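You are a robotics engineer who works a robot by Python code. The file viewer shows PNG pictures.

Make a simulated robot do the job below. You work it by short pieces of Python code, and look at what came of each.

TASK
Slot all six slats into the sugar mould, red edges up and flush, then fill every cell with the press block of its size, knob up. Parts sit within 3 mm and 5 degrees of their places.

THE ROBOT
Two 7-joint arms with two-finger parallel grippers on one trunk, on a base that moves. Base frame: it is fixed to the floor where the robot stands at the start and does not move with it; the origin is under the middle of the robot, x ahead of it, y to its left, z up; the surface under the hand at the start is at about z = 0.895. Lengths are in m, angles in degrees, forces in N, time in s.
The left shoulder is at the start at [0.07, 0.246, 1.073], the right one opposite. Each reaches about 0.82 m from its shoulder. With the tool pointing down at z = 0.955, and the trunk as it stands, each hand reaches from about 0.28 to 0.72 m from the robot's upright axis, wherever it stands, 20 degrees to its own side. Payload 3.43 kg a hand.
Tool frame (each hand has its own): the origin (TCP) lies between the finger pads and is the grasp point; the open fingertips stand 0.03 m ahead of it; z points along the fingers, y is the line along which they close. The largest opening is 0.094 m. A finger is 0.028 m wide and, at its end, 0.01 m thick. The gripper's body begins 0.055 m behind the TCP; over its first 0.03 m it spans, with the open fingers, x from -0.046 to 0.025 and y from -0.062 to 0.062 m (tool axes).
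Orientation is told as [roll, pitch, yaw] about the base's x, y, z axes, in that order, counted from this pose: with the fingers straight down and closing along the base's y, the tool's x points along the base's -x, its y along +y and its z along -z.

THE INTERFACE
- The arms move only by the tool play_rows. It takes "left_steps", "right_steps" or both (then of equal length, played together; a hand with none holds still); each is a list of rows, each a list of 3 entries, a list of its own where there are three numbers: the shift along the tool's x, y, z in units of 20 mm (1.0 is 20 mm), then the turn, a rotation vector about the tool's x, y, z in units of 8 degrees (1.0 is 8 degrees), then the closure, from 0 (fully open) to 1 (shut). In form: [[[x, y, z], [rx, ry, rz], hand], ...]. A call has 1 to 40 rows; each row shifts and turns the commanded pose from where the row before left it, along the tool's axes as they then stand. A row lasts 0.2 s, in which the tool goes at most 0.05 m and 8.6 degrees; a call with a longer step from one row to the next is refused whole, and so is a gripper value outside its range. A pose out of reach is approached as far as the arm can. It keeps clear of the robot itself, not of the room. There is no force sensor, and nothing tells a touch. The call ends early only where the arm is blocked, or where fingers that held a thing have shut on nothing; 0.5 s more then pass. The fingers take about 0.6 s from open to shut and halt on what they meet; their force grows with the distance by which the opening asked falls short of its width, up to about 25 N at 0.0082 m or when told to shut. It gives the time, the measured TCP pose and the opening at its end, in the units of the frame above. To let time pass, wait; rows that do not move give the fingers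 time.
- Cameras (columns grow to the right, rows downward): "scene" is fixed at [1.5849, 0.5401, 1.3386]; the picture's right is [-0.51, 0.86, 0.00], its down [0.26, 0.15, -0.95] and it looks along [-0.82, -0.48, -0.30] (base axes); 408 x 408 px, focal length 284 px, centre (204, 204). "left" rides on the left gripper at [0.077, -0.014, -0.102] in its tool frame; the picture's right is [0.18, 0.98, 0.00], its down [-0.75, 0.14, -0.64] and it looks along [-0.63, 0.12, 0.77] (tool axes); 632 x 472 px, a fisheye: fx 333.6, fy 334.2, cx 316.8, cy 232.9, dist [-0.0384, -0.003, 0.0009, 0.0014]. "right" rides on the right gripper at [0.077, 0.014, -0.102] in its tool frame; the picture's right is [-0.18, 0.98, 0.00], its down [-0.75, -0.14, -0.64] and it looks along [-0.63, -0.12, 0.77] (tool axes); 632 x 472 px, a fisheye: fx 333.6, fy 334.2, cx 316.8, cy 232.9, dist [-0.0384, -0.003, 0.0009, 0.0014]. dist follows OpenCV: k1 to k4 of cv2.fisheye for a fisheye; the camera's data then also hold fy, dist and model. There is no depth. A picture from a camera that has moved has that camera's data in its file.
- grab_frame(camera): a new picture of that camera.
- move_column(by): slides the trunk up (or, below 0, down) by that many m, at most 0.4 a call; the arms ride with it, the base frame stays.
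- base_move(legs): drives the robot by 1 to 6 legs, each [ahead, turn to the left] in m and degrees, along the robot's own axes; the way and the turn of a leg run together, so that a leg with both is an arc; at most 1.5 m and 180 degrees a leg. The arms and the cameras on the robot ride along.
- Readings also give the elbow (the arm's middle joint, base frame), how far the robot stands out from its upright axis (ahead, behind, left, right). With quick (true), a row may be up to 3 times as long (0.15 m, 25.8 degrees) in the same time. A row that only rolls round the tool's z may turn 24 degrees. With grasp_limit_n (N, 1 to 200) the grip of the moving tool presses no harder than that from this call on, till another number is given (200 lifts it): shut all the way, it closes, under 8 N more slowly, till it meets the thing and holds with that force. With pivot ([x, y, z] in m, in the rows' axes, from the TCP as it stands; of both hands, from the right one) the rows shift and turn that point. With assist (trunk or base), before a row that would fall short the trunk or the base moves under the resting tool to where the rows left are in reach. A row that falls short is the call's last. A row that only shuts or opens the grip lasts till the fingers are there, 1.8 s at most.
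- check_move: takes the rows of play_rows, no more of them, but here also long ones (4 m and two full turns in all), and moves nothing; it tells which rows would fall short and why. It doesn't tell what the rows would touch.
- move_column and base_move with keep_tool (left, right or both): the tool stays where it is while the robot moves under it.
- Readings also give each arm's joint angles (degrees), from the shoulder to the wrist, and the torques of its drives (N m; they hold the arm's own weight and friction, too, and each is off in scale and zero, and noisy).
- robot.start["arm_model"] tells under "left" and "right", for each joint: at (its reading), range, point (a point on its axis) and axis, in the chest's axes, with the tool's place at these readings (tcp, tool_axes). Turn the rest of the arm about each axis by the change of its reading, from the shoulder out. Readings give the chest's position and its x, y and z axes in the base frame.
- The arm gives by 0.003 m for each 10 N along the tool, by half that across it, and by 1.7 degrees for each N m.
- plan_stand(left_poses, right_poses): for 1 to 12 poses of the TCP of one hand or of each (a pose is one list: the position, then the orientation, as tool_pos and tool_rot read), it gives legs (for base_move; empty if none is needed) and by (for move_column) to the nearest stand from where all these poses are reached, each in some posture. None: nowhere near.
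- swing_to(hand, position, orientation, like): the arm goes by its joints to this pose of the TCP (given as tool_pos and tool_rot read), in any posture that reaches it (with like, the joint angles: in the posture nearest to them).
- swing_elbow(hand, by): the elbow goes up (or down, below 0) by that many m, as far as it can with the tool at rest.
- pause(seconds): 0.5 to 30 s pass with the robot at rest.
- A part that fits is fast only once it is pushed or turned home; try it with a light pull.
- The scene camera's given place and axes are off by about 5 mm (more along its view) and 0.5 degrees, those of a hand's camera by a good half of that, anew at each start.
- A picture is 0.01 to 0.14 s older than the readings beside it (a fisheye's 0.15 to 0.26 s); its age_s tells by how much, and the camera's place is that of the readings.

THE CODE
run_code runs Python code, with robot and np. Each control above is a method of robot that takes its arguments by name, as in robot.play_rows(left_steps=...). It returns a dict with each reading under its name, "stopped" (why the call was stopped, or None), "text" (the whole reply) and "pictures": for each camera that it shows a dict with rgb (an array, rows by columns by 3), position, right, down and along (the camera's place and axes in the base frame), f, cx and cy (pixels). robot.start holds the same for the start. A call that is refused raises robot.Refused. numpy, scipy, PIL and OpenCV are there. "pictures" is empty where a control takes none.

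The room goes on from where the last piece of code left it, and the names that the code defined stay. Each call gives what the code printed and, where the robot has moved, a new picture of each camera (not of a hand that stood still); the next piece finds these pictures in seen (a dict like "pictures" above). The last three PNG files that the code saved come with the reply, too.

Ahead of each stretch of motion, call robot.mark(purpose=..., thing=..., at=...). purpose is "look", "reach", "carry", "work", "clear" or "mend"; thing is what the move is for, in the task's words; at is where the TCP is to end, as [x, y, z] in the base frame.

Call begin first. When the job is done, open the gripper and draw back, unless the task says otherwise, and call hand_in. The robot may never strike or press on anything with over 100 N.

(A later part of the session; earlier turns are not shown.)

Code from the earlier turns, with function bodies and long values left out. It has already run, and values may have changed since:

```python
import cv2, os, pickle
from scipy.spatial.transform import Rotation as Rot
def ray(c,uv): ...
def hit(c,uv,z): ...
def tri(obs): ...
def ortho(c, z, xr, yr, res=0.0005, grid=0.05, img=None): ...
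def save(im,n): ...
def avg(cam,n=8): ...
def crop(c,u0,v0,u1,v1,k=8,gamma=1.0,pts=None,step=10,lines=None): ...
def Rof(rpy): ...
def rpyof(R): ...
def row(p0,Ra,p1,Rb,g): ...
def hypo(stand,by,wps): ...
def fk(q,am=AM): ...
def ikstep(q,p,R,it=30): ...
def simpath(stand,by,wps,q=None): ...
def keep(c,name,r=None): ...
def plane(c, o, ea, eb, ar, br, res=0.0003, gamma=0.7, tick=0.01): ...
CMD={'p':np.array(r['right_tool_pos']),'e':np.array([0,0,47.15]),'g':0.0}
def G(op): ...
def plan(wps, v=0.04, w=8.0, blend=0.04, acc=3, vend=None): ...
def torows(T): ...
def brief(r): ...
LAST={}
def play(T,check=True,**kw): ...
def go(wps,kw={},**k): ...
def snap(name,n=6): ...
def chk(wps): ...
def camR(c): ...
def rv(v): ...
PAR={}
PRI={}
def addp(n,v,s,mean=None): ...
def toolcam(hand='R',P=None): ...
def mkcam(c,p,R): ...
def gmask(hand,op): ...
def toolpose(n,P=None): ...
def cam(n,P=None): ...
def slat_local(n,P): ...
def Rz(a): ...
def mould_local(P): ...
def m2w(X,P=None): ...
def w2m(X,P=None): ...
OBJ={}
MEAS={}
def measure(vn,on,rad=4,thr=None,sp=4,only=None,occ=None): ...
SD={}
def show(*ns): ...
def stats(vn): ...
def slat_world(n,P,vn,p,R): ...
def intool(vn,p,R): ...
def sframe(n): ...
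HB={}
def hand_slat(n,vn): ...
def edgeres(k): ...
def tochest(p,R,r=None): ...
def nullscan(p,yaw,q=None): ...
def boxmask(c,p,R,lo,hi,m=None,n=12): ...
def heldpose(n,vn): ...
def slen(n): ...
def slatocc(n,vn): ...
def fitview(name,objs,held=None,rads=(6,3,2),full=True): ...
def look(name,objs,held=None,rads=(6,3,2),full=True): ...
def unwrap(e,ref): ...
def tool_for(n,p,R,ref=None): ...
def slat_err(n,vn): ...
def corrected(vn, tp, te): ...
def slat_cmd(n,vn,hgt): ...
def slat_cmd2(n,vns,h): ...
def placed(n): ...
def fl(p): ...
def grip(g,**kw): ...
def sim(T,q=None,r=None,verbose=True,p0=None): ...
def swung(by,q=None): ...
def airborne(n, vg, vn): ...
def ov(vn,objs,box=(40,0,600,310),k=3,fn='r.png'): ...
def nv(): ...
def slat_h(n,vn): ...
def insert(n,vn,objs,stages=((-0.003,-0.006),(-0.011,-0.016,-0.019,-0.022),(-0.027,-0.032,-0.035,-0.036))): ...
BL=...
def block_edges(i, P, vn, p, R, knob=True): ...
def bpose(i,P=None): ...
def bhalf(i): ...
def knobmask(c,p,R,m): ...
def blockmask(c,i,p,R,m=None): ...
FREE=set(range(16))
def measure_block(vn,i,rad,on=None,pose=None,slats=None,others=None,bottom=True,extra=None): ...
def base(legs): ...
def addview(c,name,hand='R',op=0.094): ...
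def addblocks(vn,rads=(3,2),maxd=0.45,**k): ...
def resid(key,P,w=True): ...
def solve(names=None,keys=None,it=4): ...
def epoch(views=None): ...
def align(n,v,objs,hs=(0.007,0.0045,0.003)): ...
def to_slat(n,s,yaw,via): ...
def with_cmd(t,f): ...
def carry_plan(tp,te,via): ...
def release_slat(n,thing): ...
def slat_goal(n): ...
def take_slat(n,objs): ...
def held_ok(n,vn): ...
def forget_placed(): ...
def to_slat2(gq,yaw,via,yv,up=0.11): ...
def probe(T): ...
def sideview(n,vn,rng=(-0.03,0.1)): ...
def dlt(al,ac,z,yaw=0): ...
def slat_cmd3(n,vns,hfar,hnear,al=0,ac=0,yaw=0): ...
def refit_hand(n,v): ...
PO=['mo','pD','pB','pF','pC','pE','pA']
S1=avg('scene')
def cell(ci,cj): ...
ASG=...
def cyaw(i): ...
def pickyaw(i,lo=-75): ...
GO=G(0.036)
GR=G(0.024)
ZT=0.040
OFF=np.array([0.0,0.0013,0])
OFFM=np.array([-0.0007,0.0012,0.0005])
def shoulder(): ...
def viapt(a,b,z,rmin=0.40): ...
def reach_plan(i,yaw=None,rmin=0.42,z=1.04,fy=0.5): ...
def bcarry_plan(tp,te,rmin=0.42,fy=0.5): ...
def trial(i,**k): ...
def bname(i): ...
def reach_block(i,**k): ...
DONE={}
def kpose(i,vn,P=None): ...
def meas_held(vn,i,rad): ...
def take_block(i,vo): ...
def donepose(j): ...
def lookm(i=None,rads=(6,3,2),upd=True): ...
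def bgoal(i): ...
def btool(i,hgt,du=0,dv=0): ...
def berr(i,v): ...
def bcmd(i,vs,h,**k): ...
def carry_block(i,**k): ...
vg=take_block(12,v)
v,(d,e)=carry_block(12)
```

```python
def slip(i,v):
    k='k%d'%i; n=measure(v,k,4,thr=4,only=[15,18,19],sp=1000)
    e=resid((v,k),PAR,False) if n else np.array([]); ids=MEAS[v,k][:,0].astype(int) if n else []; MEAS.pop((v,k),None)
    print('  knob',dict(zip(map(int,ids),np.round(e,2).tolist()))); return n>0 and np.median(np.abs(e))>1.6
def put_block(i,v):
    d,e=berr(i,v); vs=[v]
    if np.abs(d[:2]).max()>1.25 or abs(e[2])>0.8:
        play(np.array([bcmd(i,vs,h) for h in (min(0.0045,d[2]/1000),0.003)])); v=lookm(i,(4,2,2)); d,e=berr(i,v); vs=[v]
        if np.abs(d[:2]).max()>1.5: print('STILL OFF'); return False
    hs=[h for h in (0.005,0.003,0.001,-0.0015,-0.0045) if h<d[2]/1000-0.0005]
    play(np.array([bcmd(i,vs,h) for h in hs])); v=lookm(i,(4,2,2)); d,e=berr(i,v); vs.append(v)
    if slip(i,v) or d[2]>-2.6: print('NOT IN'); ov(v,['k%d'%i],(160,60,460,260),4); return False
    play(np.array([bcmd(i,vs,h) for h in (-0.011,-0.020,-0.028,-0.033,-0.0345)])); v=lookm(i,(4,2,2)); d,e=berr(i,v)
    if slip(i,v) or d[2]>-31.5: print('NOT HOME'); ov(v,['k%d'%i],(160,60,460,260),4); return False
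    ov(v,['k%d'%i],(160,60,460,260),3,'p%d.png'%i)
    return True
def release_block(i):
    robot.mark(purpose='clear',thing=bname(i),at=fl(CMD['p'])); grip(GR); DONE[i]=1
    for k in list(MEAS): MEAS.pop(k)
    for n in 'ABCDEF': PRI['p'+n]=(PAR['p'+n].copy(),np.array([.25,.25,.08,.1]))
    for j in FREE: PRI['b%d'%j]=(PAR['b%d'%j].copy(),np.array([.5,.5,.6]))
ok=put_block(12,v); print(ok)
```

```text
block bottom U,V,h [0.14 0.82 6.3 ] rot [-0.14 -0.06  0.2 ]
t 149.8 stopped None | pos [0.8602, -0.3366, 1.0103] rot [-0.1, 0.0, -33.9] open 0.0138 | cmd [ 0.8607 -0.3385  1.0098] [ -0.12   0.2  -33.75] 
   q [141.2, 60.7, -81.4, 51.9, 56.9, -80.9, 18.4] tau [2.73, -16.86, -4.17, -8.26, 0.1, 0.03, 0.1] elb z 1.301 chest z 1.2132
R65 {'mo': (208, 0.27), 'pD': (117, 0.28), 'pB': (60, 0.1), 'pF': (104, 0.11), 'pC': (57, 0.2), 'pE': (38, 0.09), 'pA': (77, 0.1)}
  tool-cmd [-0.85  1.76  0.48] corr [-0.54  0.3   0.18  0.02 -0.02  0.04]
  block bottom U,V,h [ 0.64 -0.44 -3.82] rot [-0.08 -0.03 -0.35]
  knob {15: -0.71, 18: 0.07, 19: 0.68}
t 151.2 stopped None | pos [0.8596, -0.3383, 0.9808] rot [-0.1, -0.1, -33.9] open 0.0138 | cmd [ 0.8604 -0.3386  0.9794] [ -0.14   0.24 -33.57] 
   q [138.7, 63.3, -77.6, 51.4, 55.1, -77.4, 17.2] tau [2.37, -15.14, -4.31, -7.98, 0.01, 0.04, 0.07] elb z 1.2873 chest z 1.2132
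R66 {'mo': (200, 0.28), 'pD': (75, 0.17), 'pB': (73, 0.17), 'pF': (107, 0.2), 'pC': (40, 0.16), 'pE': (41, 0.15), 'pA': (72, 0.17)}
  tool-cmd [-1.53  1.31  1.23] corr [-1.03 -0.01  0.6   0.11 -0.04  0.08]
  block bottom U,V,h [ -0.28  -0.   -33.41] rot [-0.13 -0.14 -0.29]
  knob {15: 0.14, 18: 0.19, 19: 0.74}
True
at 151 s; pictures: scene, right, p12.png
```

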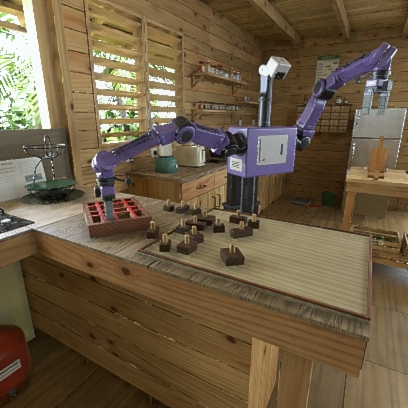

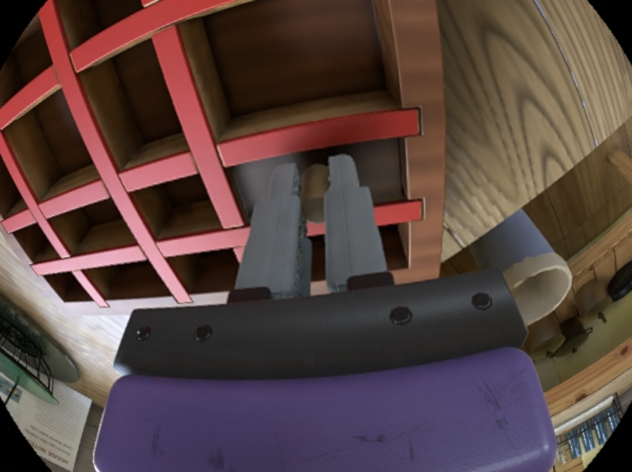

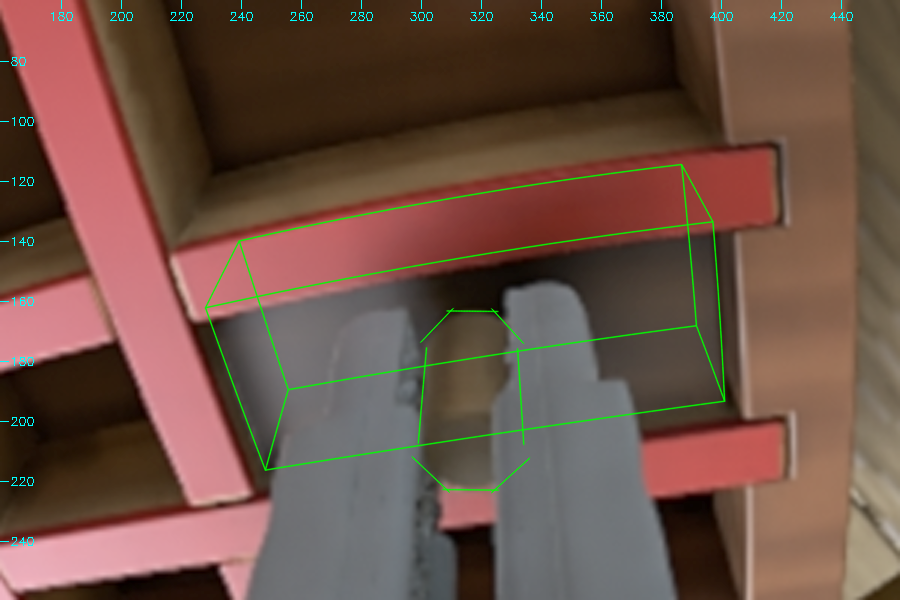

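```python
import io, contextlib
def brief(r): print(' t',r['t'],r['stopped'] or '','open',r['right_opening'],'q',np.round(r['right_joint angles']).astype(int),'elb',r['right_elbow'][2])
def stats(vn): print(' ',vn,' '.join('%s:%d/%.2f'%(k[1],len(MEAS[k]),np.median(np.abs(resid(k,PAR,False)))) for k in MEAS if k[0]==vn))
def choose(i):
    for k in (dict(),dict(fy=0.2),dict(rmin=0.5),dict(rmin=0.34),dict(fy=0.8),dict(z=1.025,fy=0.2)):
        T=reach_plan(i,**k); tp=m2w(cell(*ASG[i])+[0,0,0.073]); te=np.array([0,0,PAR['mo'][2]-90])
        T2=with_cmd(T[-1],lambda:bcarry_plan(tp,te)); T2=np.vstack([T2,[np.r_[tp-[0,0,0.042],te,1]]])
        A=np.vstack([T,T2]); A=A if len(A)<=40 else np.vstack([T,T2[1::2],T2[-1:]])
        if probe(A): return k
    raise RuntimeError('no way for block %d'%i)
def cycle(i):
    print('== block',i,BL[i][3:5],'cell',ASG[i])
    v,pp=reach_block(i,**choose(i))
    if abs(pp[0])>4 or abs(pp[1])>2.5 or not 35<pp[2]<44: ov(v,['b%d'%i],(160,60,460,260),4); raise RuntimeError('off the knob')
    vg=take_block(i,v); ov(vg,['k%d'%i],(200,80,430,240),3,'l.png')
    v,(d,e)=carry_block(i); ov(v,['k%d'%i],(160,60,460,260),3,'h.png')
    if slip(i,v): raise RuntimeError('shifted in the grip')
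    if not put_block(i,v): raise RuntimeError('not placed')
    release_block(i)
release_block(12)
cycle(14)
```

```text
t 151.9  open 0.0239 q [138  64 -77  51  55 -78  17] elb 1.2846
== block 14 (48, 36) cell (2, 1)
  ok 39
 t 156.1  open 0.0358 q [148 -11 -18 126  47 -36   9] elb 1.4402
  R67 b4:73/0.17 b5:43/0.29 b6:13/0.28 b14:57/0.18 b15:96/0.20 b7:13/0.09 b13:20/0.08
block in tool [-1.3274  0.1702 40.3977] 89.48193506261129 corr [ 1.06 -0.59  0.34  0.04  0.04 -0.01]
 t 156.6  open 0.0137 q [148 -11 -18 126  47 -36   9] elb 1.4402
before [-1.33  0.17 40.4 ] [-1.51  0.07 39.69] [-0.17 -0.18 -0.52] 248
k14 [-1.64  0.09 40.06 -0.09 -0.06 -0.62] +- [0.16 0.1  0.31 0.19 0.18 0.43]
('R68', 'k14') {1: 0.6, 3: 1.43, 6: -0.21, 10: 0.06, 11: -0.45, 15: -0.27, 18: 0.58, 19: 0.12}
 t 161.2  open 0.0137 q [152  62 -96  56  60 -82   9] elb 1.313
  R69 mo:313/0.23 pD:164/0.12 pB:57/0.15 pF:90/0.15 pC:81/0.13 pE:96/0.32 pA:60/0.19
  tool-cmd [-2.2   1.14  0.92] corr [-0.86  0.26  0.6  -0.04 -0.03  0.03]
('R69', 'k14') {1: -0.19, 3: 1.58, 6: -0.7, 10: -0.02, 11: 0.02, 15: -0.81, 18: 0.47}
  block bottom U,V,h [-0.77  1.57  7.42] rot [ 0.11 -0.14  0.01]
  knob {15: -0.81, 18: 0.47, 19: 0.2}
  block bottom U,V,h [-0.77  1.57  7.42] rot [ 0.11 -0.14  0.01]
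 t 162.0  open 0.0137 q [151  62 -96  56  59 -81   9] elb 1.3098
  R70 mo:302/0.22 pD:171/0.18 pB:61/0.20 pF:85/0.15 pC:83/0.19 pE:99/0.30 pA:65/0.23
  tool-cmd [-1.79  1.89 -0.21] corr [-1.01 -0.01  0.03  0.2   0.21  0.03]
  block bottom U,V,h [ 0.9  -0.21  1.87] rot [-0.13 -0.05 -0.  ]
 t 163.2  open 0.0137 q [151  63 -95  56  59 -80   8] elb 1.307
  R71 mo:289/0.24 pD:170/0.15 pB:61/0.19 pF:86/0.18 pC:78/0.16 pE:93/0.33 pA:61/0.21
  tool-cmd [-1.46  1.65 -0.94] corr [ 0.32  0.04 -0.27  0.04  0.06  0.06]
  block bottom U,V,h [-0.1  -0.7  -5.22] rot [-0.32  0.09 -0.01]
  knob {15: -0.83, 18: 0.46, 19: 0.33}
 t 164.5  open 0.0137 q [150  66 -92  54  57 -77   8] elb 1.2913
  R72 mo:264/0.25 pD:153/0.12 pB:76/0.14 pF:97/0.21 pC:76/0.27 pE:80/0.39 pA:68/0.20
  tool-cmd [-1.21  1.37  0.23] corr [0.02 1.12 0.92 0.05 0.02 0.06]
  block bottom U,V,h [ -0.37  -0.42 -33.7 ] rot [ 0.19  0.25 -0.06]
  knob {15: 0.93, 18: 0.5, 19: -1.14}
 t 165.0  open 0.0234 q [150  66 -92  54  57 -77   8] elb 1.2913
at 165 s; pictures: scene, right, l.png, h.png, p14.png
```

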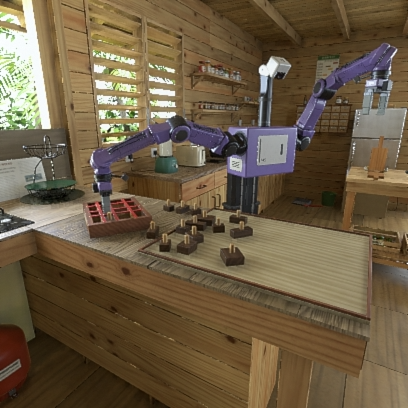

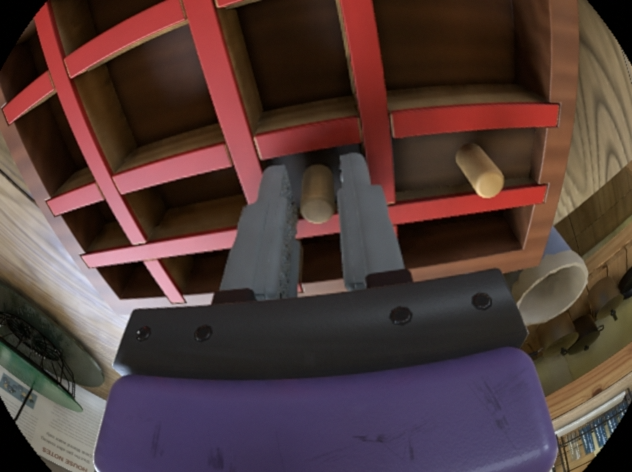

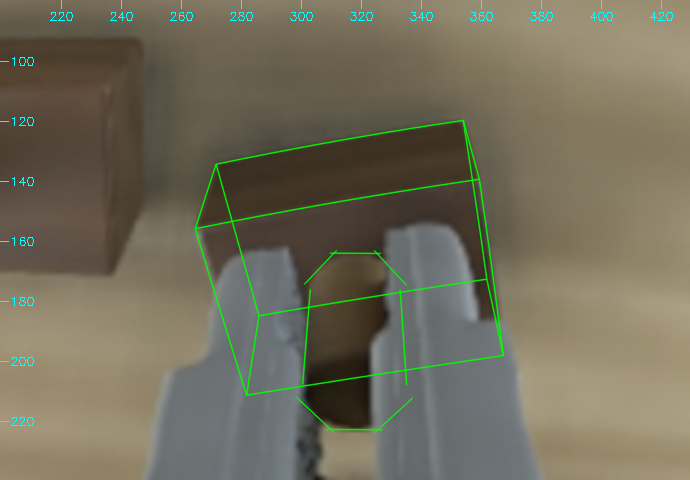

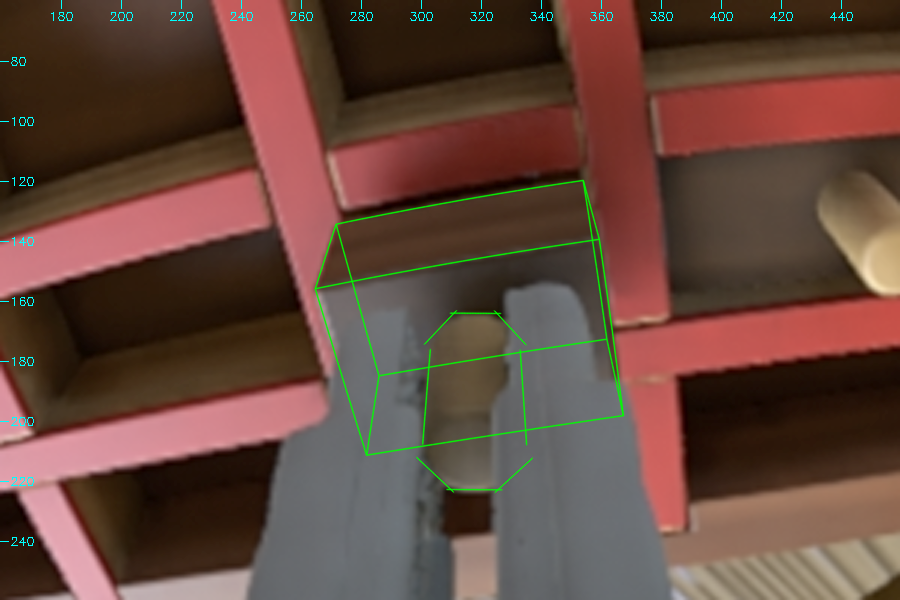

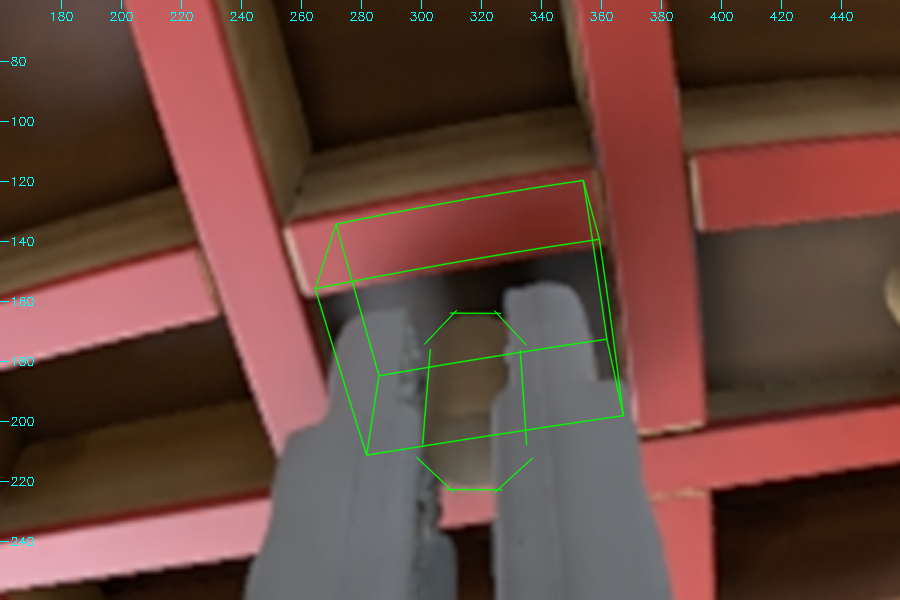

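```python
OFFM=np.array([-0.0014,0.0015,0.0002])
def bcmd(i,vs,h,**k):
    tp,te=btool(i,h,**k); c=np.mean([np.r_[np.r_[corrected(x,tp,te)],1.0] for x in vs],0)
    c[:2]=0.7*c[:2]+0.3*(tp-OFFM)[:2]; c[3:6]=0.6*c[3:6]+0.4*te; return c
cycle(15); cycle(7)
```

```text
== block 15 (72, 36) cell (1, 1)
  ok 38
 t 169.1  open 0.0355 q [152 -10 -24 140  56 -30   4] elb 1.4533
  R73 b2:37/0.31 b15:72/0.23 b4:29/0.08
block in tool [-1.0655 -0.1856 38.7419] 89.78683664688029 corr [ 0.57 -1.01 -0.32 -0.   -0.03  0.06]
 t 169.6  open 0.0137 q [152 -10 -24 140  56 -30   4] elb 1.4551
before [-1.07 -0.19 38.74] [-1.2  -0.21 38.39] [-0.01  0.09 -0.26] 81
k15 [-1.39  0.15 38.54  0.01  0.14 -0.28] +- [0.13 0.07 0.25 0.19 0.17 0.26]
('R74', 'k15') {1: -0.16, 3: 1.09, 6: -0.09, 10: 0.37, 11: 0.02, 15: -0.06, 18: 0.63, 19: 0.08}
 t 174.3  open 0.0137 q [ 149   68 -109   53   77  -88    0] elb 1.2848
  R75 mo:297/0.30 pD:158/0.16 pB:97/0.11 pF:55/0.14 pC:64/0.17 pE:103/0.33 pA:76/0.17
  tool-cmd [-1.07  1.97 -0.77] corr [-0.01 -0.45  0.05  0.06  0.04  0.02]
('R75', 'k15') {1: -0.37, 3: 1.11, 6: -0.56, 10: -0.67, 11: 0.18, 15: -0.86, 18: 0.6, 19: 0.09}
  block bottom U,V,h [0.88 0.17 6.03] rot [ 0.02 -0.14 -0.05]
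  knob {15: -0.86, 18: 0.6, 19: 0.09}
  block bottom U,V,h [0.88 0.17 6.03] rot [ 0.02 -0.14 -0.05]
 t 175.6  open 0.0137 q [ 149   69 -108   53   76  -87    0] elb 1.2809
  R76 mo:289/0.33 pD:168/0.18 pB:100/0.08 pF:54/0.20 pC:63/0.12 pE:95/0.37 pA:75/0.15
  tool-cmd [-0.29  1.8   0.72] corr [-0.52  0.48  0.65  0.06  0.01  0.05]
  block bottom U,V,h [ 0.61 -0.58 -3.01] rot [ 0.09 -0.14  0.01]
  knob {15: -0.88, 18: 0.57, 19: 0.06}
 t 176.9  open 0.0137 q [ 148   72 -105   52   74  -82   -2] elb 1.2679
  R77 mo:248/0.36 pD:131/0.13 pB:112/0.13 pF:67/0.22 pC:72/0.20 pE:85/0.51 pA:98/0.14
  tool-cmd [-1.39  1.55  0.75] corr [-1.02  0.03  0.8   0.06  0.01  0.06]
  block bottom U,V,h [ -0.34   0.37 -33.72] rot [ 0.13 -0.14 -0.04]
  knob {15: -0.06, 18: 0.61, 19: -0.04}
 t 177.5  open 0.0236 q [ 147   72 -104   52   74  -82   -2] elb 1.2679
== block 7 (48, 36) cell (0, 1)
  ok 36
 t 181.3  open 0.0365 q [130  -9 -48 119  77 -54 -47] elb 1.3805
  R78 b3:44/0.35 b4:76/0.38 b5:96/0.16 b6:49/0.29 b7:58/0.17 b8:10/0.03 b13:43/0.13
block in tool [-1.4884  1.0281 38.8742] 89.73829881353728 corr [ 0.19 -1.63 -0.01  0.   -0.   -0.03]
 t 181.9  open 0.0137 q [130  -9 -48 119  77 -54 -47] elb 1.3805
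before [-1.49  1.03 38.87] [-1.08  0.64 38.71] [-0.11  0.3  -0.26] 360
k7 [-1.33 -0.25 38.64 -0.05  0.33 -0.3 ] +- [0.17 0.11 0.3  0.19 0.18 0.43]
('R79', 'k7') {1: 0.75, 3: -0.11, 6: -0.03, 10: -0.16, 11: 0.19, 15: -0.01, 18: 0.72}
 t 186.4  open 0.0137 q [ 147   79 -127   46  100  -98   -4] elb 1.247
  R80 mo:193/0.25 pD:140/0.16 pB:79/0.15 pF:4/0.14 pC:57/0.20 pE:96/0.57 pA:105/0.13
  tool-cmd [-0.8   1.38 -0.34] corr [-1.49 -0.34 -0.29  0.   -0.04  0.03]
('R80', 'k7') {1: -1.13, 3: 1.27, 6: -0.14, 10: 0.53, 11: 0.64, 15: -0.87, 18: 0.61}
  block bottom U,V,h [ 0.13 -0.56  6.46] rot [-0.03  0.03 -0.07]
  knob {15: -0.87, 18: 0.61}
  block bottom U,V,h [ 0.13 -0.56  6.46] rot [-0.03  0.03 -0.07]
 t 187.8  open 0.0137 q [ 146   80 -125   46   98  -96   -4] elb 1.2438
  R81 mo:186/0.28 pD:129/0.18 pB:74/0.14 pF:6/0.11 pC:59/0.22 pE:94/0.67 pA:107/0.10
  tool-cmd [-0.67  2.12 -0.13] corr [-0.23 -0.12  1.02 -0.02 -0.07 -0.05]
  block bottom U,V,h [ 0.66  0.08 -4.29] rot [-0.08  0.01 -0.03]
  knob {15: -0.86, 18: 0.64}
 t 189.2  open 0.0137 q [ 146   82 -121   45   95  -92   -6] elb 1.2328
  R82 mo:179/0.36 pD:121/0.23 pB:66/0.16 pF:9/0.12 pC:75/0.20 pE:82/0.27 pA:119/0.13
  tool-cmd [-0.87  2.01  1.25] corr [-0.01  0.62  0.91 -0.03  0.04 -0.03]
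  block bottom U,V,h [  0.19  -0.02 -33.01] rot [-0.01  0.12 -0.  ]
  knob {15: 0.18, 18: 0.66}
 t 189.9  open 0.0236 q [ 146   82 -121   45   95  -92   -6] elb 1.2309
at 190 s; pictures: scene, right, l.png, h.png, p7.png
```

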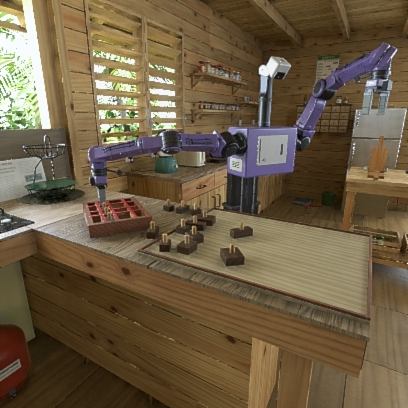

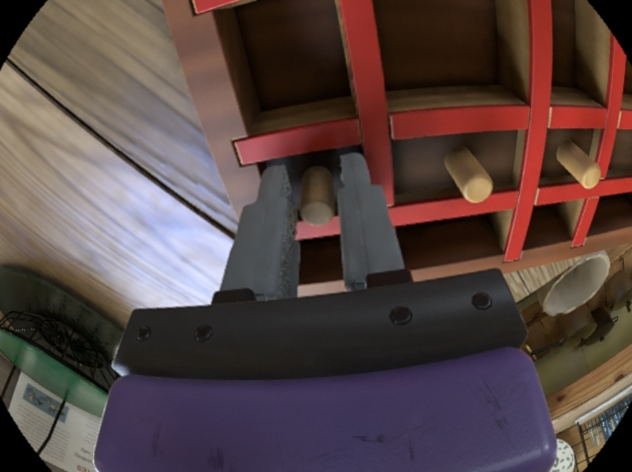

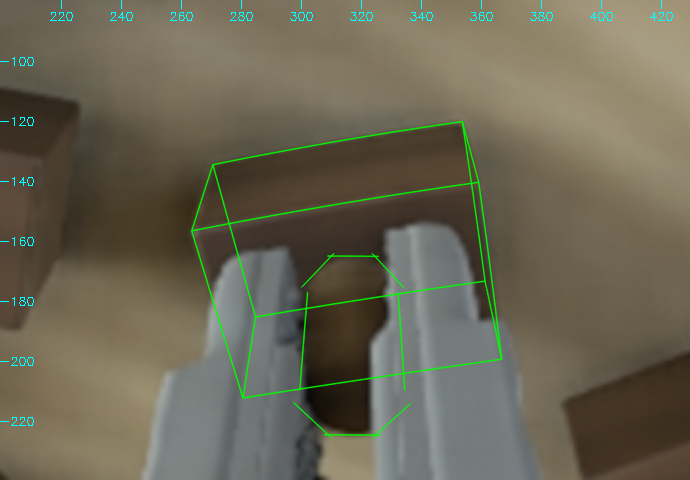

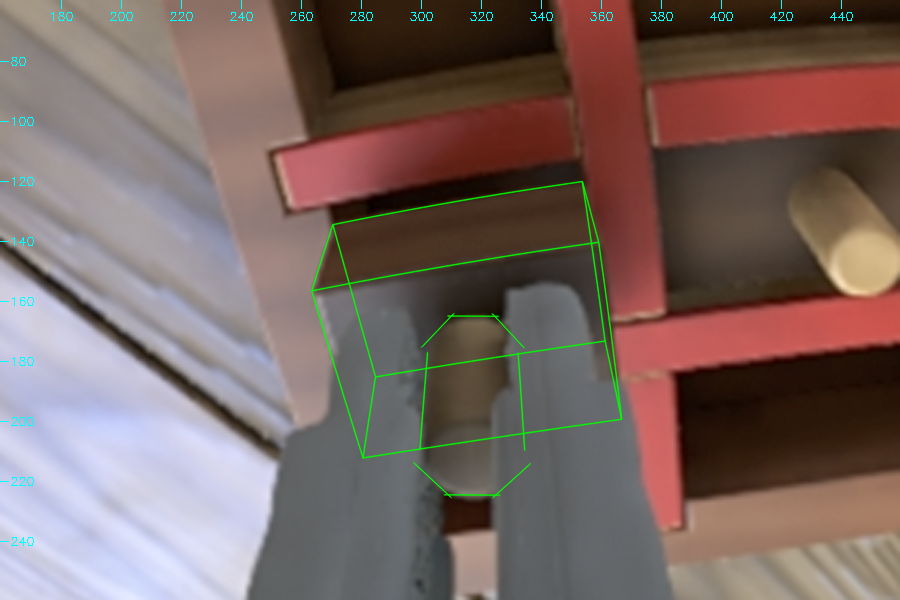

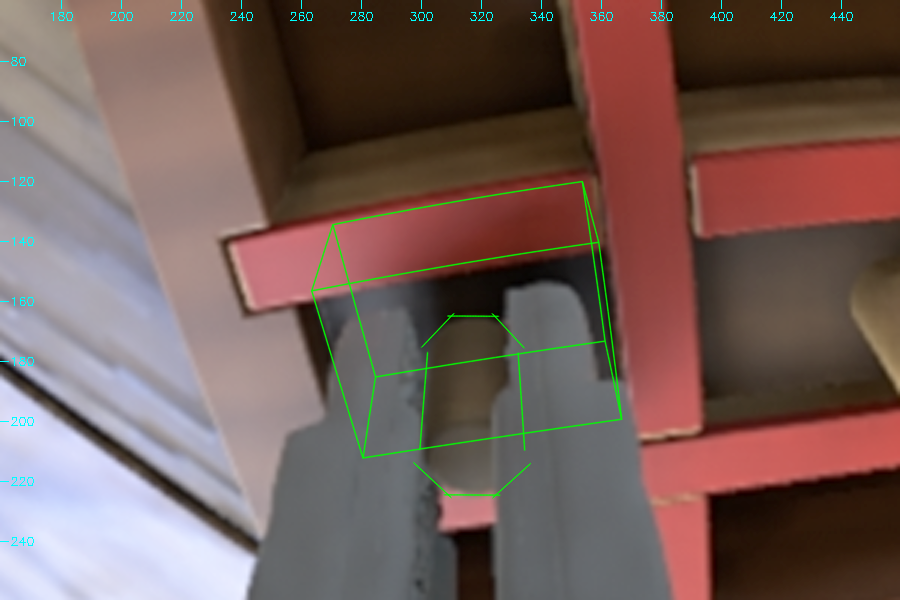

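```python
OFF=np.array([-0.0009,0.001,0]); OFFM=np.array([-0.0011,0.0017,0.0002])
cycle(4); cycle(8)
```

```text
== block 4 (84, 60) cell (3, 2)
  ok 31
 t 193.8  open 0.0366 q [127 -11 -58 135  91 -57 -46] elb 1.3762
  R83 b2:28/0.27 b4:86/0.25 b5:23/0.15 b13:68/0.10 b1:18/0.18
block in tool [ 0.121  -1.033  37.8674] 89.33837662790798 corr [ 0.07 -1.08 -0.42  0.01  0.01 -0.07]
 t 194.3  open 0.0139 q [128 -11 -58 135  91 -57 -46] elb 1.3762
before [ 0.12 -1.03 37.87] [-0.32 -0.86 38.44] [-0.1   0.13 -0.66] 120
k4 [ 0.07 -0.25 37.71  0.06  0.16 -0.68] +- [0.11 0.07 0.2  0.19 0.18 0.18]
('R84', 'k4') {0: -0.15, 1: -0.07, 3: -0.51, 6: -0.06, 10: 0.03, 11: 0.19, 15: 0.11, 19: 0.73}
 t 197.7  open 0.0139 q [132  45 -85  76  71 -76   5] elb 1.3325
  R85 mo:294/0.30 pD:58/0.17 pB:45/0.13 pF:164/0.26 pC:47/0.22 pE:3/0.10 pA:59/0.13
  tool-cmd [-0.13  1.45 -1.92] corr [-0.24 -0.07 -0.19 -0.   -0.03 -0.1 ]
('R85', 'k4') {0: 0.63, 1: -0.5, 3: -1.46, 6: -0.32, 11: 0.61, 15: 1.07, 18: 0.19, 19: 0.85}
  block bottom U,V,h [ 0.43 -1.43  4.88] rot [-0.18  0.06 -0.17]
  knob {15: 1.07, 18: 0.19, 19: 0.85}
  block bottom U,V,h [ 0.43 -1.43  4.88] rot [-0.18  0.06 -0.17]
 t 198.4  open 0.0139 q [132  45 -85  77  71 -76   4] elb 1.3325
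  R86 mo:294/0.23 pD:57/0.10 pB:43/0.12 pF:162/0.30 pC:49/0.17 pE:4/0.84 pA:60/0.12
  tool-cmd [-0.32  1.07 -0.93] corr [ 0.18  0.44  0.15 -0.02  0.01  0.05]
  block bottom U,V,h [-0.29 -0.67  3.99] rot [-0.2   0.02 -0.14]
 t 199.6  open 0.0139 q [132  46 -84  77  71 -75   4] elb 1.3313
  R87 mo:299/0.21 pD:56/0.11 pB:46/0.15 pF:131/0.37 pC:46/0.17 pE:2/0.15 pA:56/0.10
  tool-cmd [-1.03  1.76  0.83] corr [-0.58  0.13  1.52 -0.02 -0.05 -0.01]
  block bottom U,V,h [ 0.27  0.57 -2.73] rot [-0.16 -0.04 -0.13]
  knob {15: 0.74, 18: 0.36, 19: 0.87}
 t 200.9  open 0.0139 q [128  48 -80  76  72 -72   2] elb 1.3105
  R88 mo:312/0.15 pD:47/0.10 pB:65/0.20 pF:135/0.43 pC:39/0.15 pA:54/0.18
  tool-cmd [-0.73  1.66  1.2 ] corr [-0.5   0.26  0.35  0.01 -0.04  0.06]
  block bottom U,V,h [  0.25   0.02 -33.25] rot [-0.06 -0.03 -0.09]
  knob {15: -0.41, 18: 0.2, 19: 0.87}
 t 201.7  open 0.024 q [128  49 -80  76  72 -72   2] elb 1.3143
== block 8 (60, 48) cell (2, 2)
  ok 34
 t 205.5  open 0.0348 q [124  12 -52  91  64 -61 -63] elb 1.3545
  R89 b6:34/0.18 b8:73/0.19 b10:62/0.19 b13:70/0.17 b3:14/0.31 b9:17/0.10
block in tool [ 0.1546  1.0016 39.5943] -179.90134770651727 corr [ 0.6  -1.08  0.11  0.06  0.05 -0.04]
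 t 206.0  open 0.0135 q [124  12 -52  91  64 -61 -63] elb 1.3499
before [ 0.15  1.   39.59] [ 0.1   1.43 39.54] [-0.05 -0.01  0.09] 194
k8 [ 0.14  0.14 39.22 -0.03  0.11  0.21] +- [0.14 0.12 0.28 0.19 0.18 0.32]
('R90', 'k8') {0: -0.32, 1: 0.46, 2: -0.48, 7: -0.16, 8: -0.34, 11: 0.03, 15: -0.82, 18: 0.25, 19: -0.18}
 t 209.8  open 0.0135 q [140  50 -94  78  71 -76  -5] elb 1.3369
  R91 mo:356/0.21 pD:113/0.26 pB:57/0.20 pF:189/0.20 pC:67/0.15 pE:29/0.45 pA:47/0.12
  tool-cmd [-0.94 -0.47  0.38] corr [ 0.19  0.47  1.2   0.01 -0.    0.06]
('R91', 'k8') {0: 1.59, 1: -0.55, 2: -1.07, 7: -0.41, 8: -0.29, 11: -0.17, 15: 1.02, 18: 0.24}
  block bottom U,V,h [-1.64 -1.07  7.19] rot [ 0.08 -0.13 -0.07]
  knob {15: -2.2, 18: 0.24, 19: 0.37}
  block bottom U,V,h [-1.64 -1.07  7.19] rot [ 0.08 -0.13 -0.07]
 t 210.6  open 0.0135 q [139  50 -93  79  71 -75  -6] elb 1.3356
  R92 mo:355/0.19 pD:108/0.24 pB:55/0.23 pF:174/0.23 pC:61/0.11 pE:25/0.34 pA:45/0.14
  tool-cmd [-1.46  0.48 -0.88] corr [-0.22 -0.23  0.05  0.06 -0.06  0.03]
  block bottom U,V,h [-0.14  0.29  1.74] rot [-0.26  0.08 -0.  ]
 t 211.6  open 0.0135 q [139  51 -93  78  70 -75  -6] elb 1.3334
  R93 mo:360/0.21 pD:111/0.26 pB:57/0.20 pF:185/0.26 pC:62/0.12 pE:23/0.48 pA:46/0.17
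  tool-cmd [-0.73  1.54 -0.33] corr [-1.67  0.53  0.12  0.03 -0.03  0.11]
  block bottom U,V,h [ 0.9  -0.02 -3.95] rot [ 0.13 -0.1   0.01]
  knob {15: 0.95, 18: 0.25, 19: 0.43}
 t 213.1  open 0.0135 q [138  54 -90  77  69 -71  -7] elb 1.3214
  R94 mo:368/0.20 pD:93/0.11 pB:71/0.19 pF:218/0.32 pC:61/0.17 pE:6/1.32 pA:62/0.24
  tool-cmd [-0.33  1.25  0.65] corr [-0.32  0.56  0.92  0.02  0.01  0.06]
  block bottom U,V,h [  0.61  -0.54 -33.24] rot [ 0.18 -0.08 -0.03]
  knob {15: -0.3, 18: 0.23, 19: -0.64}
 t 213.6  open 0.0236 q [138  54 -90  77  69 -71  -7] elb 1.3188
at 214 s; pictures: scene, right, l.png, h.png, p8.png
```

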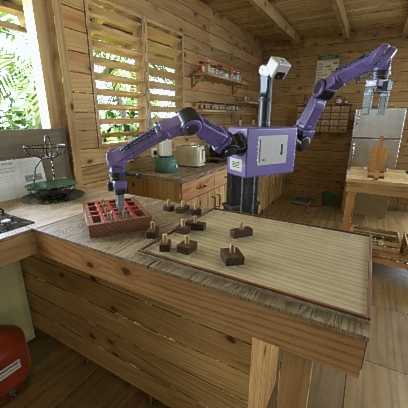

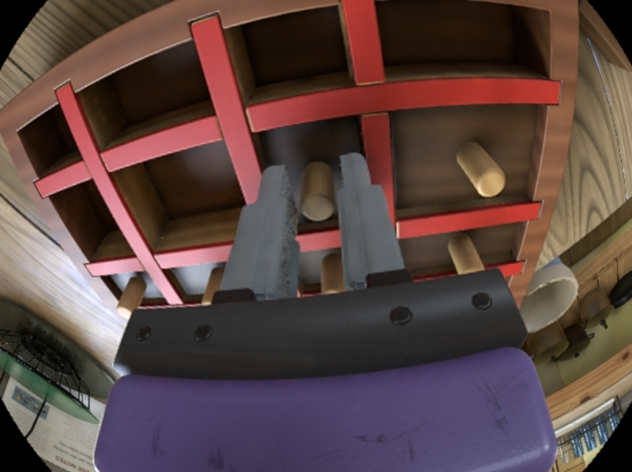

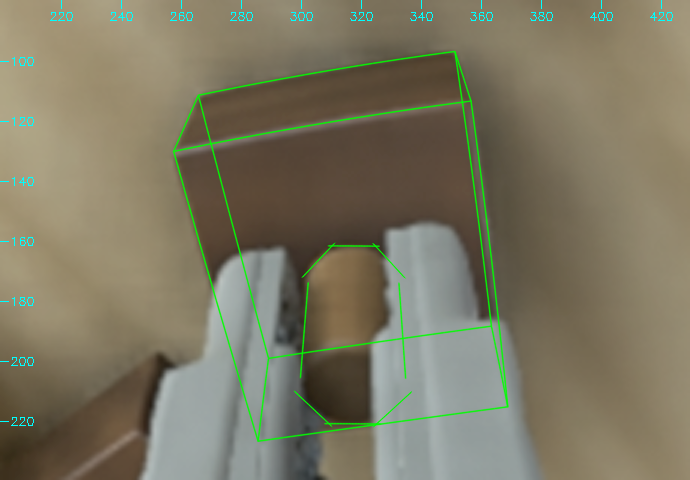

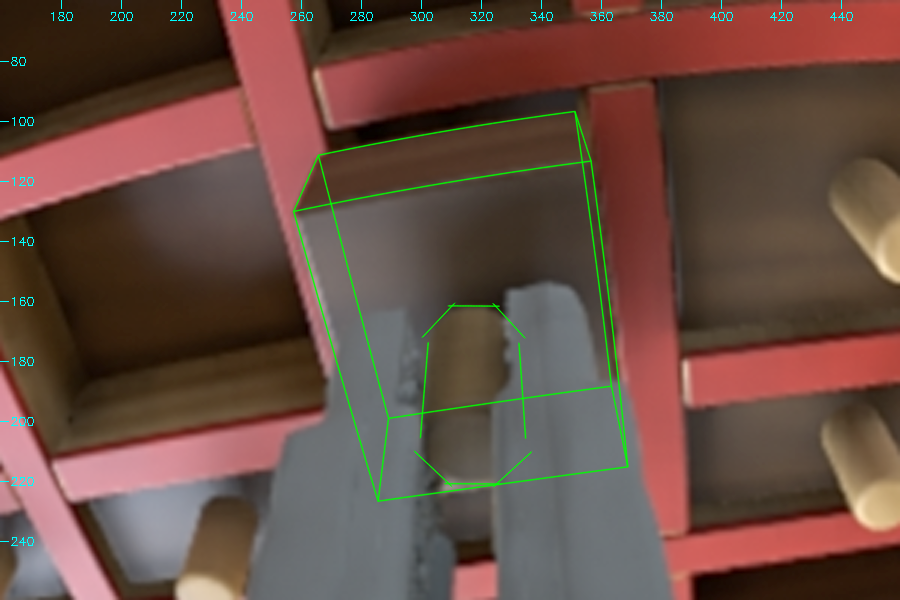

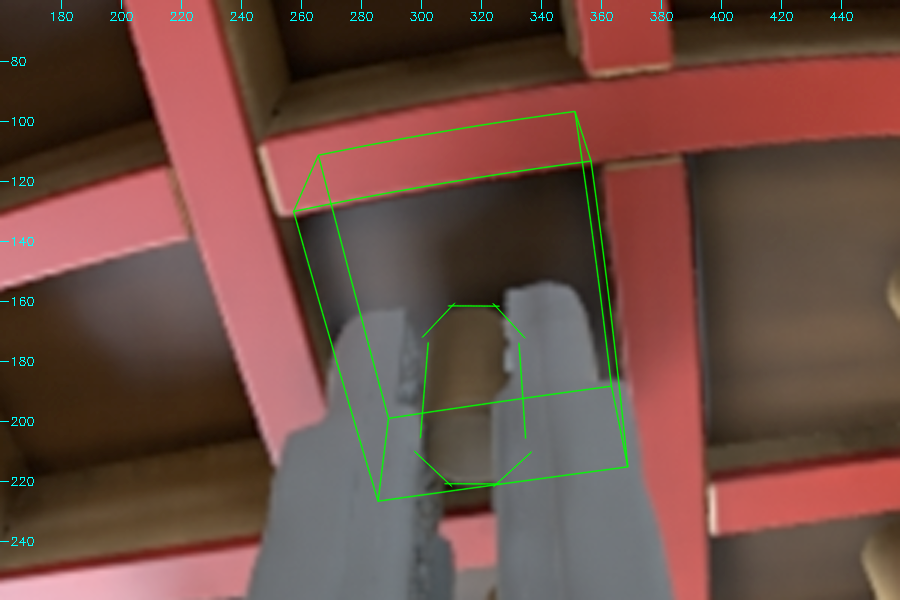

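```python
OFF=np.array([-0.0003,0.001,0]); OFFM=np.array([-0.0008,0.0014,0.0])
def put_block(i,v):
    d,e=berr(i,v); vs=[v]
    if np.abs(d[:2]).max()>1.5 or abs(e[2])>0.8:
        play(np.array([bcmd(i,vs,h) for h in (min(0.0045,d[2]/1000),0.003)])); v=lookm(i,(4,2,2)); d,e=berr(i,v); vs=[v]
        if np.abs(d[:2]).max()>1.5: print('STILL OFF'); return False
    hs=[h for h in (0.005,0.003,0.001,-0.002,-0.0055) if h<d[2]/1000-0.0005]
    play(np.array([bcmd(i,vs,h) for h in hs])); v=lookm(i,(4,2,2)); d,e=berr(i,v); vs.append(v)
    if slip(i,v) or d[2]>-2.6: print('NOT IN'); ov(v,['k%d'%i],(160,60,460,260),4); return False
    play(np.array([bcmd(i,vs,h) for h in (-0.012,-0.021,-0.029,-0.033,-0.0345)])); v=lookm(i,(4,2,2)); d,e=berr(i,v)
    if slip(i,v) or d[2]>-31.5: print('NOT HOME'); ov(v,['k%d'%i],(160,60,460,260),4); return False
    return True
cycle(11); cycle(9)
```

```text
== block 11 (72, 60) cell (1, 2)
  ok 40
 t 217.9  open 0.0356 q [101  15 -50  41  75 -86  86] elb 1.2472
  R95 b5:50/0.14 b6:35/0.31 b11:79/0.34 b13:47/0.18
block in tool [ 0.4054 -0.6361 39.3537] 90.01885011295508 corr [-0.18 -0.27  0.73 -0.02 -0.01  0.04]
 t 218.4  open 0.0137 q [101  15 -50  41  75 -86  86] elb 1.2457
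before [ 0.41 -0.64 39.35] [ 1.61 -0.14 38.6 ] [ 0.16 -0.1  -0.01] 130
k11 [ 1.27  0.23 38.71  0.03 -0.05 -0.2 ] +- [0.12 0.07 0.23 0.19 0.18 0.21]
('R96', 'k11') {0: -0.27, 1: -0.17, 3: 0.33, 6: -0.16, 10: 0.54, 11: -0.05, 15: 0.45, 18: 0.35, 19: 0.4}
 t 223.2  open 0.0137 q [ 153   55 -106   76   66  -75  -10] elb 1.34
  R97 mo:310/0.25 pD:101/0.38 pB:107/0.17 pF:178/0.17 pC:45/0.17 pE:51/0.95 pA:61/0.14
  tool-cmd [0.5  0.84 1.54] corr [-0.95  1.26  0.92 -0.01 -0.09  0.09]
('R97', 'k11') {0: -0.91, 1: 0.03, 3: -2.0, 6: 0.01, 10: -0.11, 11: -0.01, 15: -0.0, 18: 0.55}
  block bottom U,V,h [ 0.32 -1.47  8.54] rot [-0.27 -0.05 -0.  ]
  knob {15: -0.0, 18: 0.55, 19: 0.29}
  block bottom U,V,h [ 0.32 -1.47  8.54] rot [-0.27 -0.05 -0.  ]
 t 224.7  open 0.0137 q [ 153   56 -104   77   66  -73  -12] elb 1.3391
  R98 mo:324/0.25 pD:101/0.38 pB:107/0.11 pF:176/0.25 pC:48/0.18 pE:46/1.19 pA:58/0.14
  tool-cmd [-0.82  2.16  0.83] corr [-0.25  0.21  0.25 -0.04 -0.04  0.07]
  block bottom U,V,h [ 0.43  1.06 -6.22] rot [-0.25 -0.01  0.01]
  knob {15: -0.17, 18: 0.51, 19: 0.24}
 t 226.0  open 0.0137 q [ 152   59 -102   76   65  -69  -13] elb 1.3251
  R99 mo:313/0.26 pD:86/0.82 pB:108/0.09 pF:184/0.31 pC:60/0.23 pE:28/1.34 pA:80/0.15
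  tool-cmd [-0.98  1.53  2.25] corr [-0.22  0.07  1.2   0.04 -0.03  0.14]
  block bottom U,V,h [ -0.28   0.52 -33.44] rot [-0.2  -0.03  0.05]
  knob {15: -1.14, 18: 0.58, 19: 0.14}
 t 226.6  open 0.0239 q [ 153   59 -102   76   65  -70  -13] elb 1.3263
== block 9 (60, 48) cell (0, 2)
  ok 36
 t 230.5  open 0.0349 q [115  24 -50  64  62 -73  15] elb 1.3024
  R100 b3:42/0.27 b6:38/0.19 b9:73/0.23 b10:31/0.25
block in tool [ 0.9217  0.7959 40.771 ] 179.6184979695235 corr [ 0.07 -0.34  0.01  0.04 -0.04 -0.04]
 t 231.0  open 0.0137 q [115  24 -50  64  62 -73  15] elb 1.3024
before [ 0.92  0.8  40.77] [ 0.86  0.65 39.97] [-0.17  0.14 -0.37] 115
k9 [ 1.01  0.03 40.33 -0.05  0.13 -0.26] +- [0.14 0.11 0.3  0.19 0.18 0.32]
('R101', 'k9') {0: -0.68, 2: 0.05, 7: -0.14, 8: 0.58, 11: 0.26, 15: 0.43, 18: 0.75, 19: 0.05}
 t 235.4  open 0.0137 q [ 152   64 -118   72   80  -83  -18] elb 1.3127
  R102 mo:177/0.24 pD:104/0.59 pB:92/0.11 pF:146/0.20 pC:54/0.19 pE:55/0.83 pA:120/0.09
  tool-cmd [-0.87  2.13  1.69] corr [-1.   -0.27  0.43  0.   -0.01  0.12]
('R102', 'k9') {0: 1.84, 1: -0.15, 2: -0.34, 7: -0.32, 8: 0.45, 11: -0.16, 15: 0.73, 18: 0.68}
  block bottom U,V,h [0.63 0.31 8.68] rot [-0.27 -0.12 -0.01]
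  knob {15: 0.73, 18: 0.68, 19: 0.47}
  block bottom U,V,h [0.63 0.31 8.68] rot [-0.27 -0.12 -0.01]
 t 236.9  open 0.0137 q [ 152   65 -116   71   80  -81  -19] elb 1.3041
  R103 mo:154/0.22 pD:101/0.80 pB:88/0.08 pF:132/0.20 pC:59/0.21 pE:54/0.85 pA:110/0.09
  tool-cmd [-0.36  1.96  1.57] corr [-0.81 -0.45  1.13 -0.02 -0.03  0.11]
  block bottom U,V,h [-0.12 -0.22 -5.62] rot [ 0.    0.33 -0.01]
  knob {15: 0.74, 18: 0.6, 19: 0.45}
 t 238.5  open 0.0137 q [ 152   68 -114   70   79  -78  -20] elb 1.2908
  R104 mo:162/0.17 pD:80/0.91 pB:73/0.12 pF:143/0.24 pC:67/0.20 pE:31/0.88 pA:107/0.14
  tool-cmd [-0.43  1.57  1.82] corr [-0.6   0.61  0.07 -0.11  0.    0.1 ]
  block bottom U,V,h [ -0.46  -0.31 -34.31] rot [-0.01  0.23  0.05]
  knob {15: -1.13, 18: 0.63, 19: 0.32}
 t 239.1  open 0.0235 q [ 151   68 -114   70   79  -78  -20] elb 1.2908
at 239 s; pictures: scene, right, l.png, h.png
```

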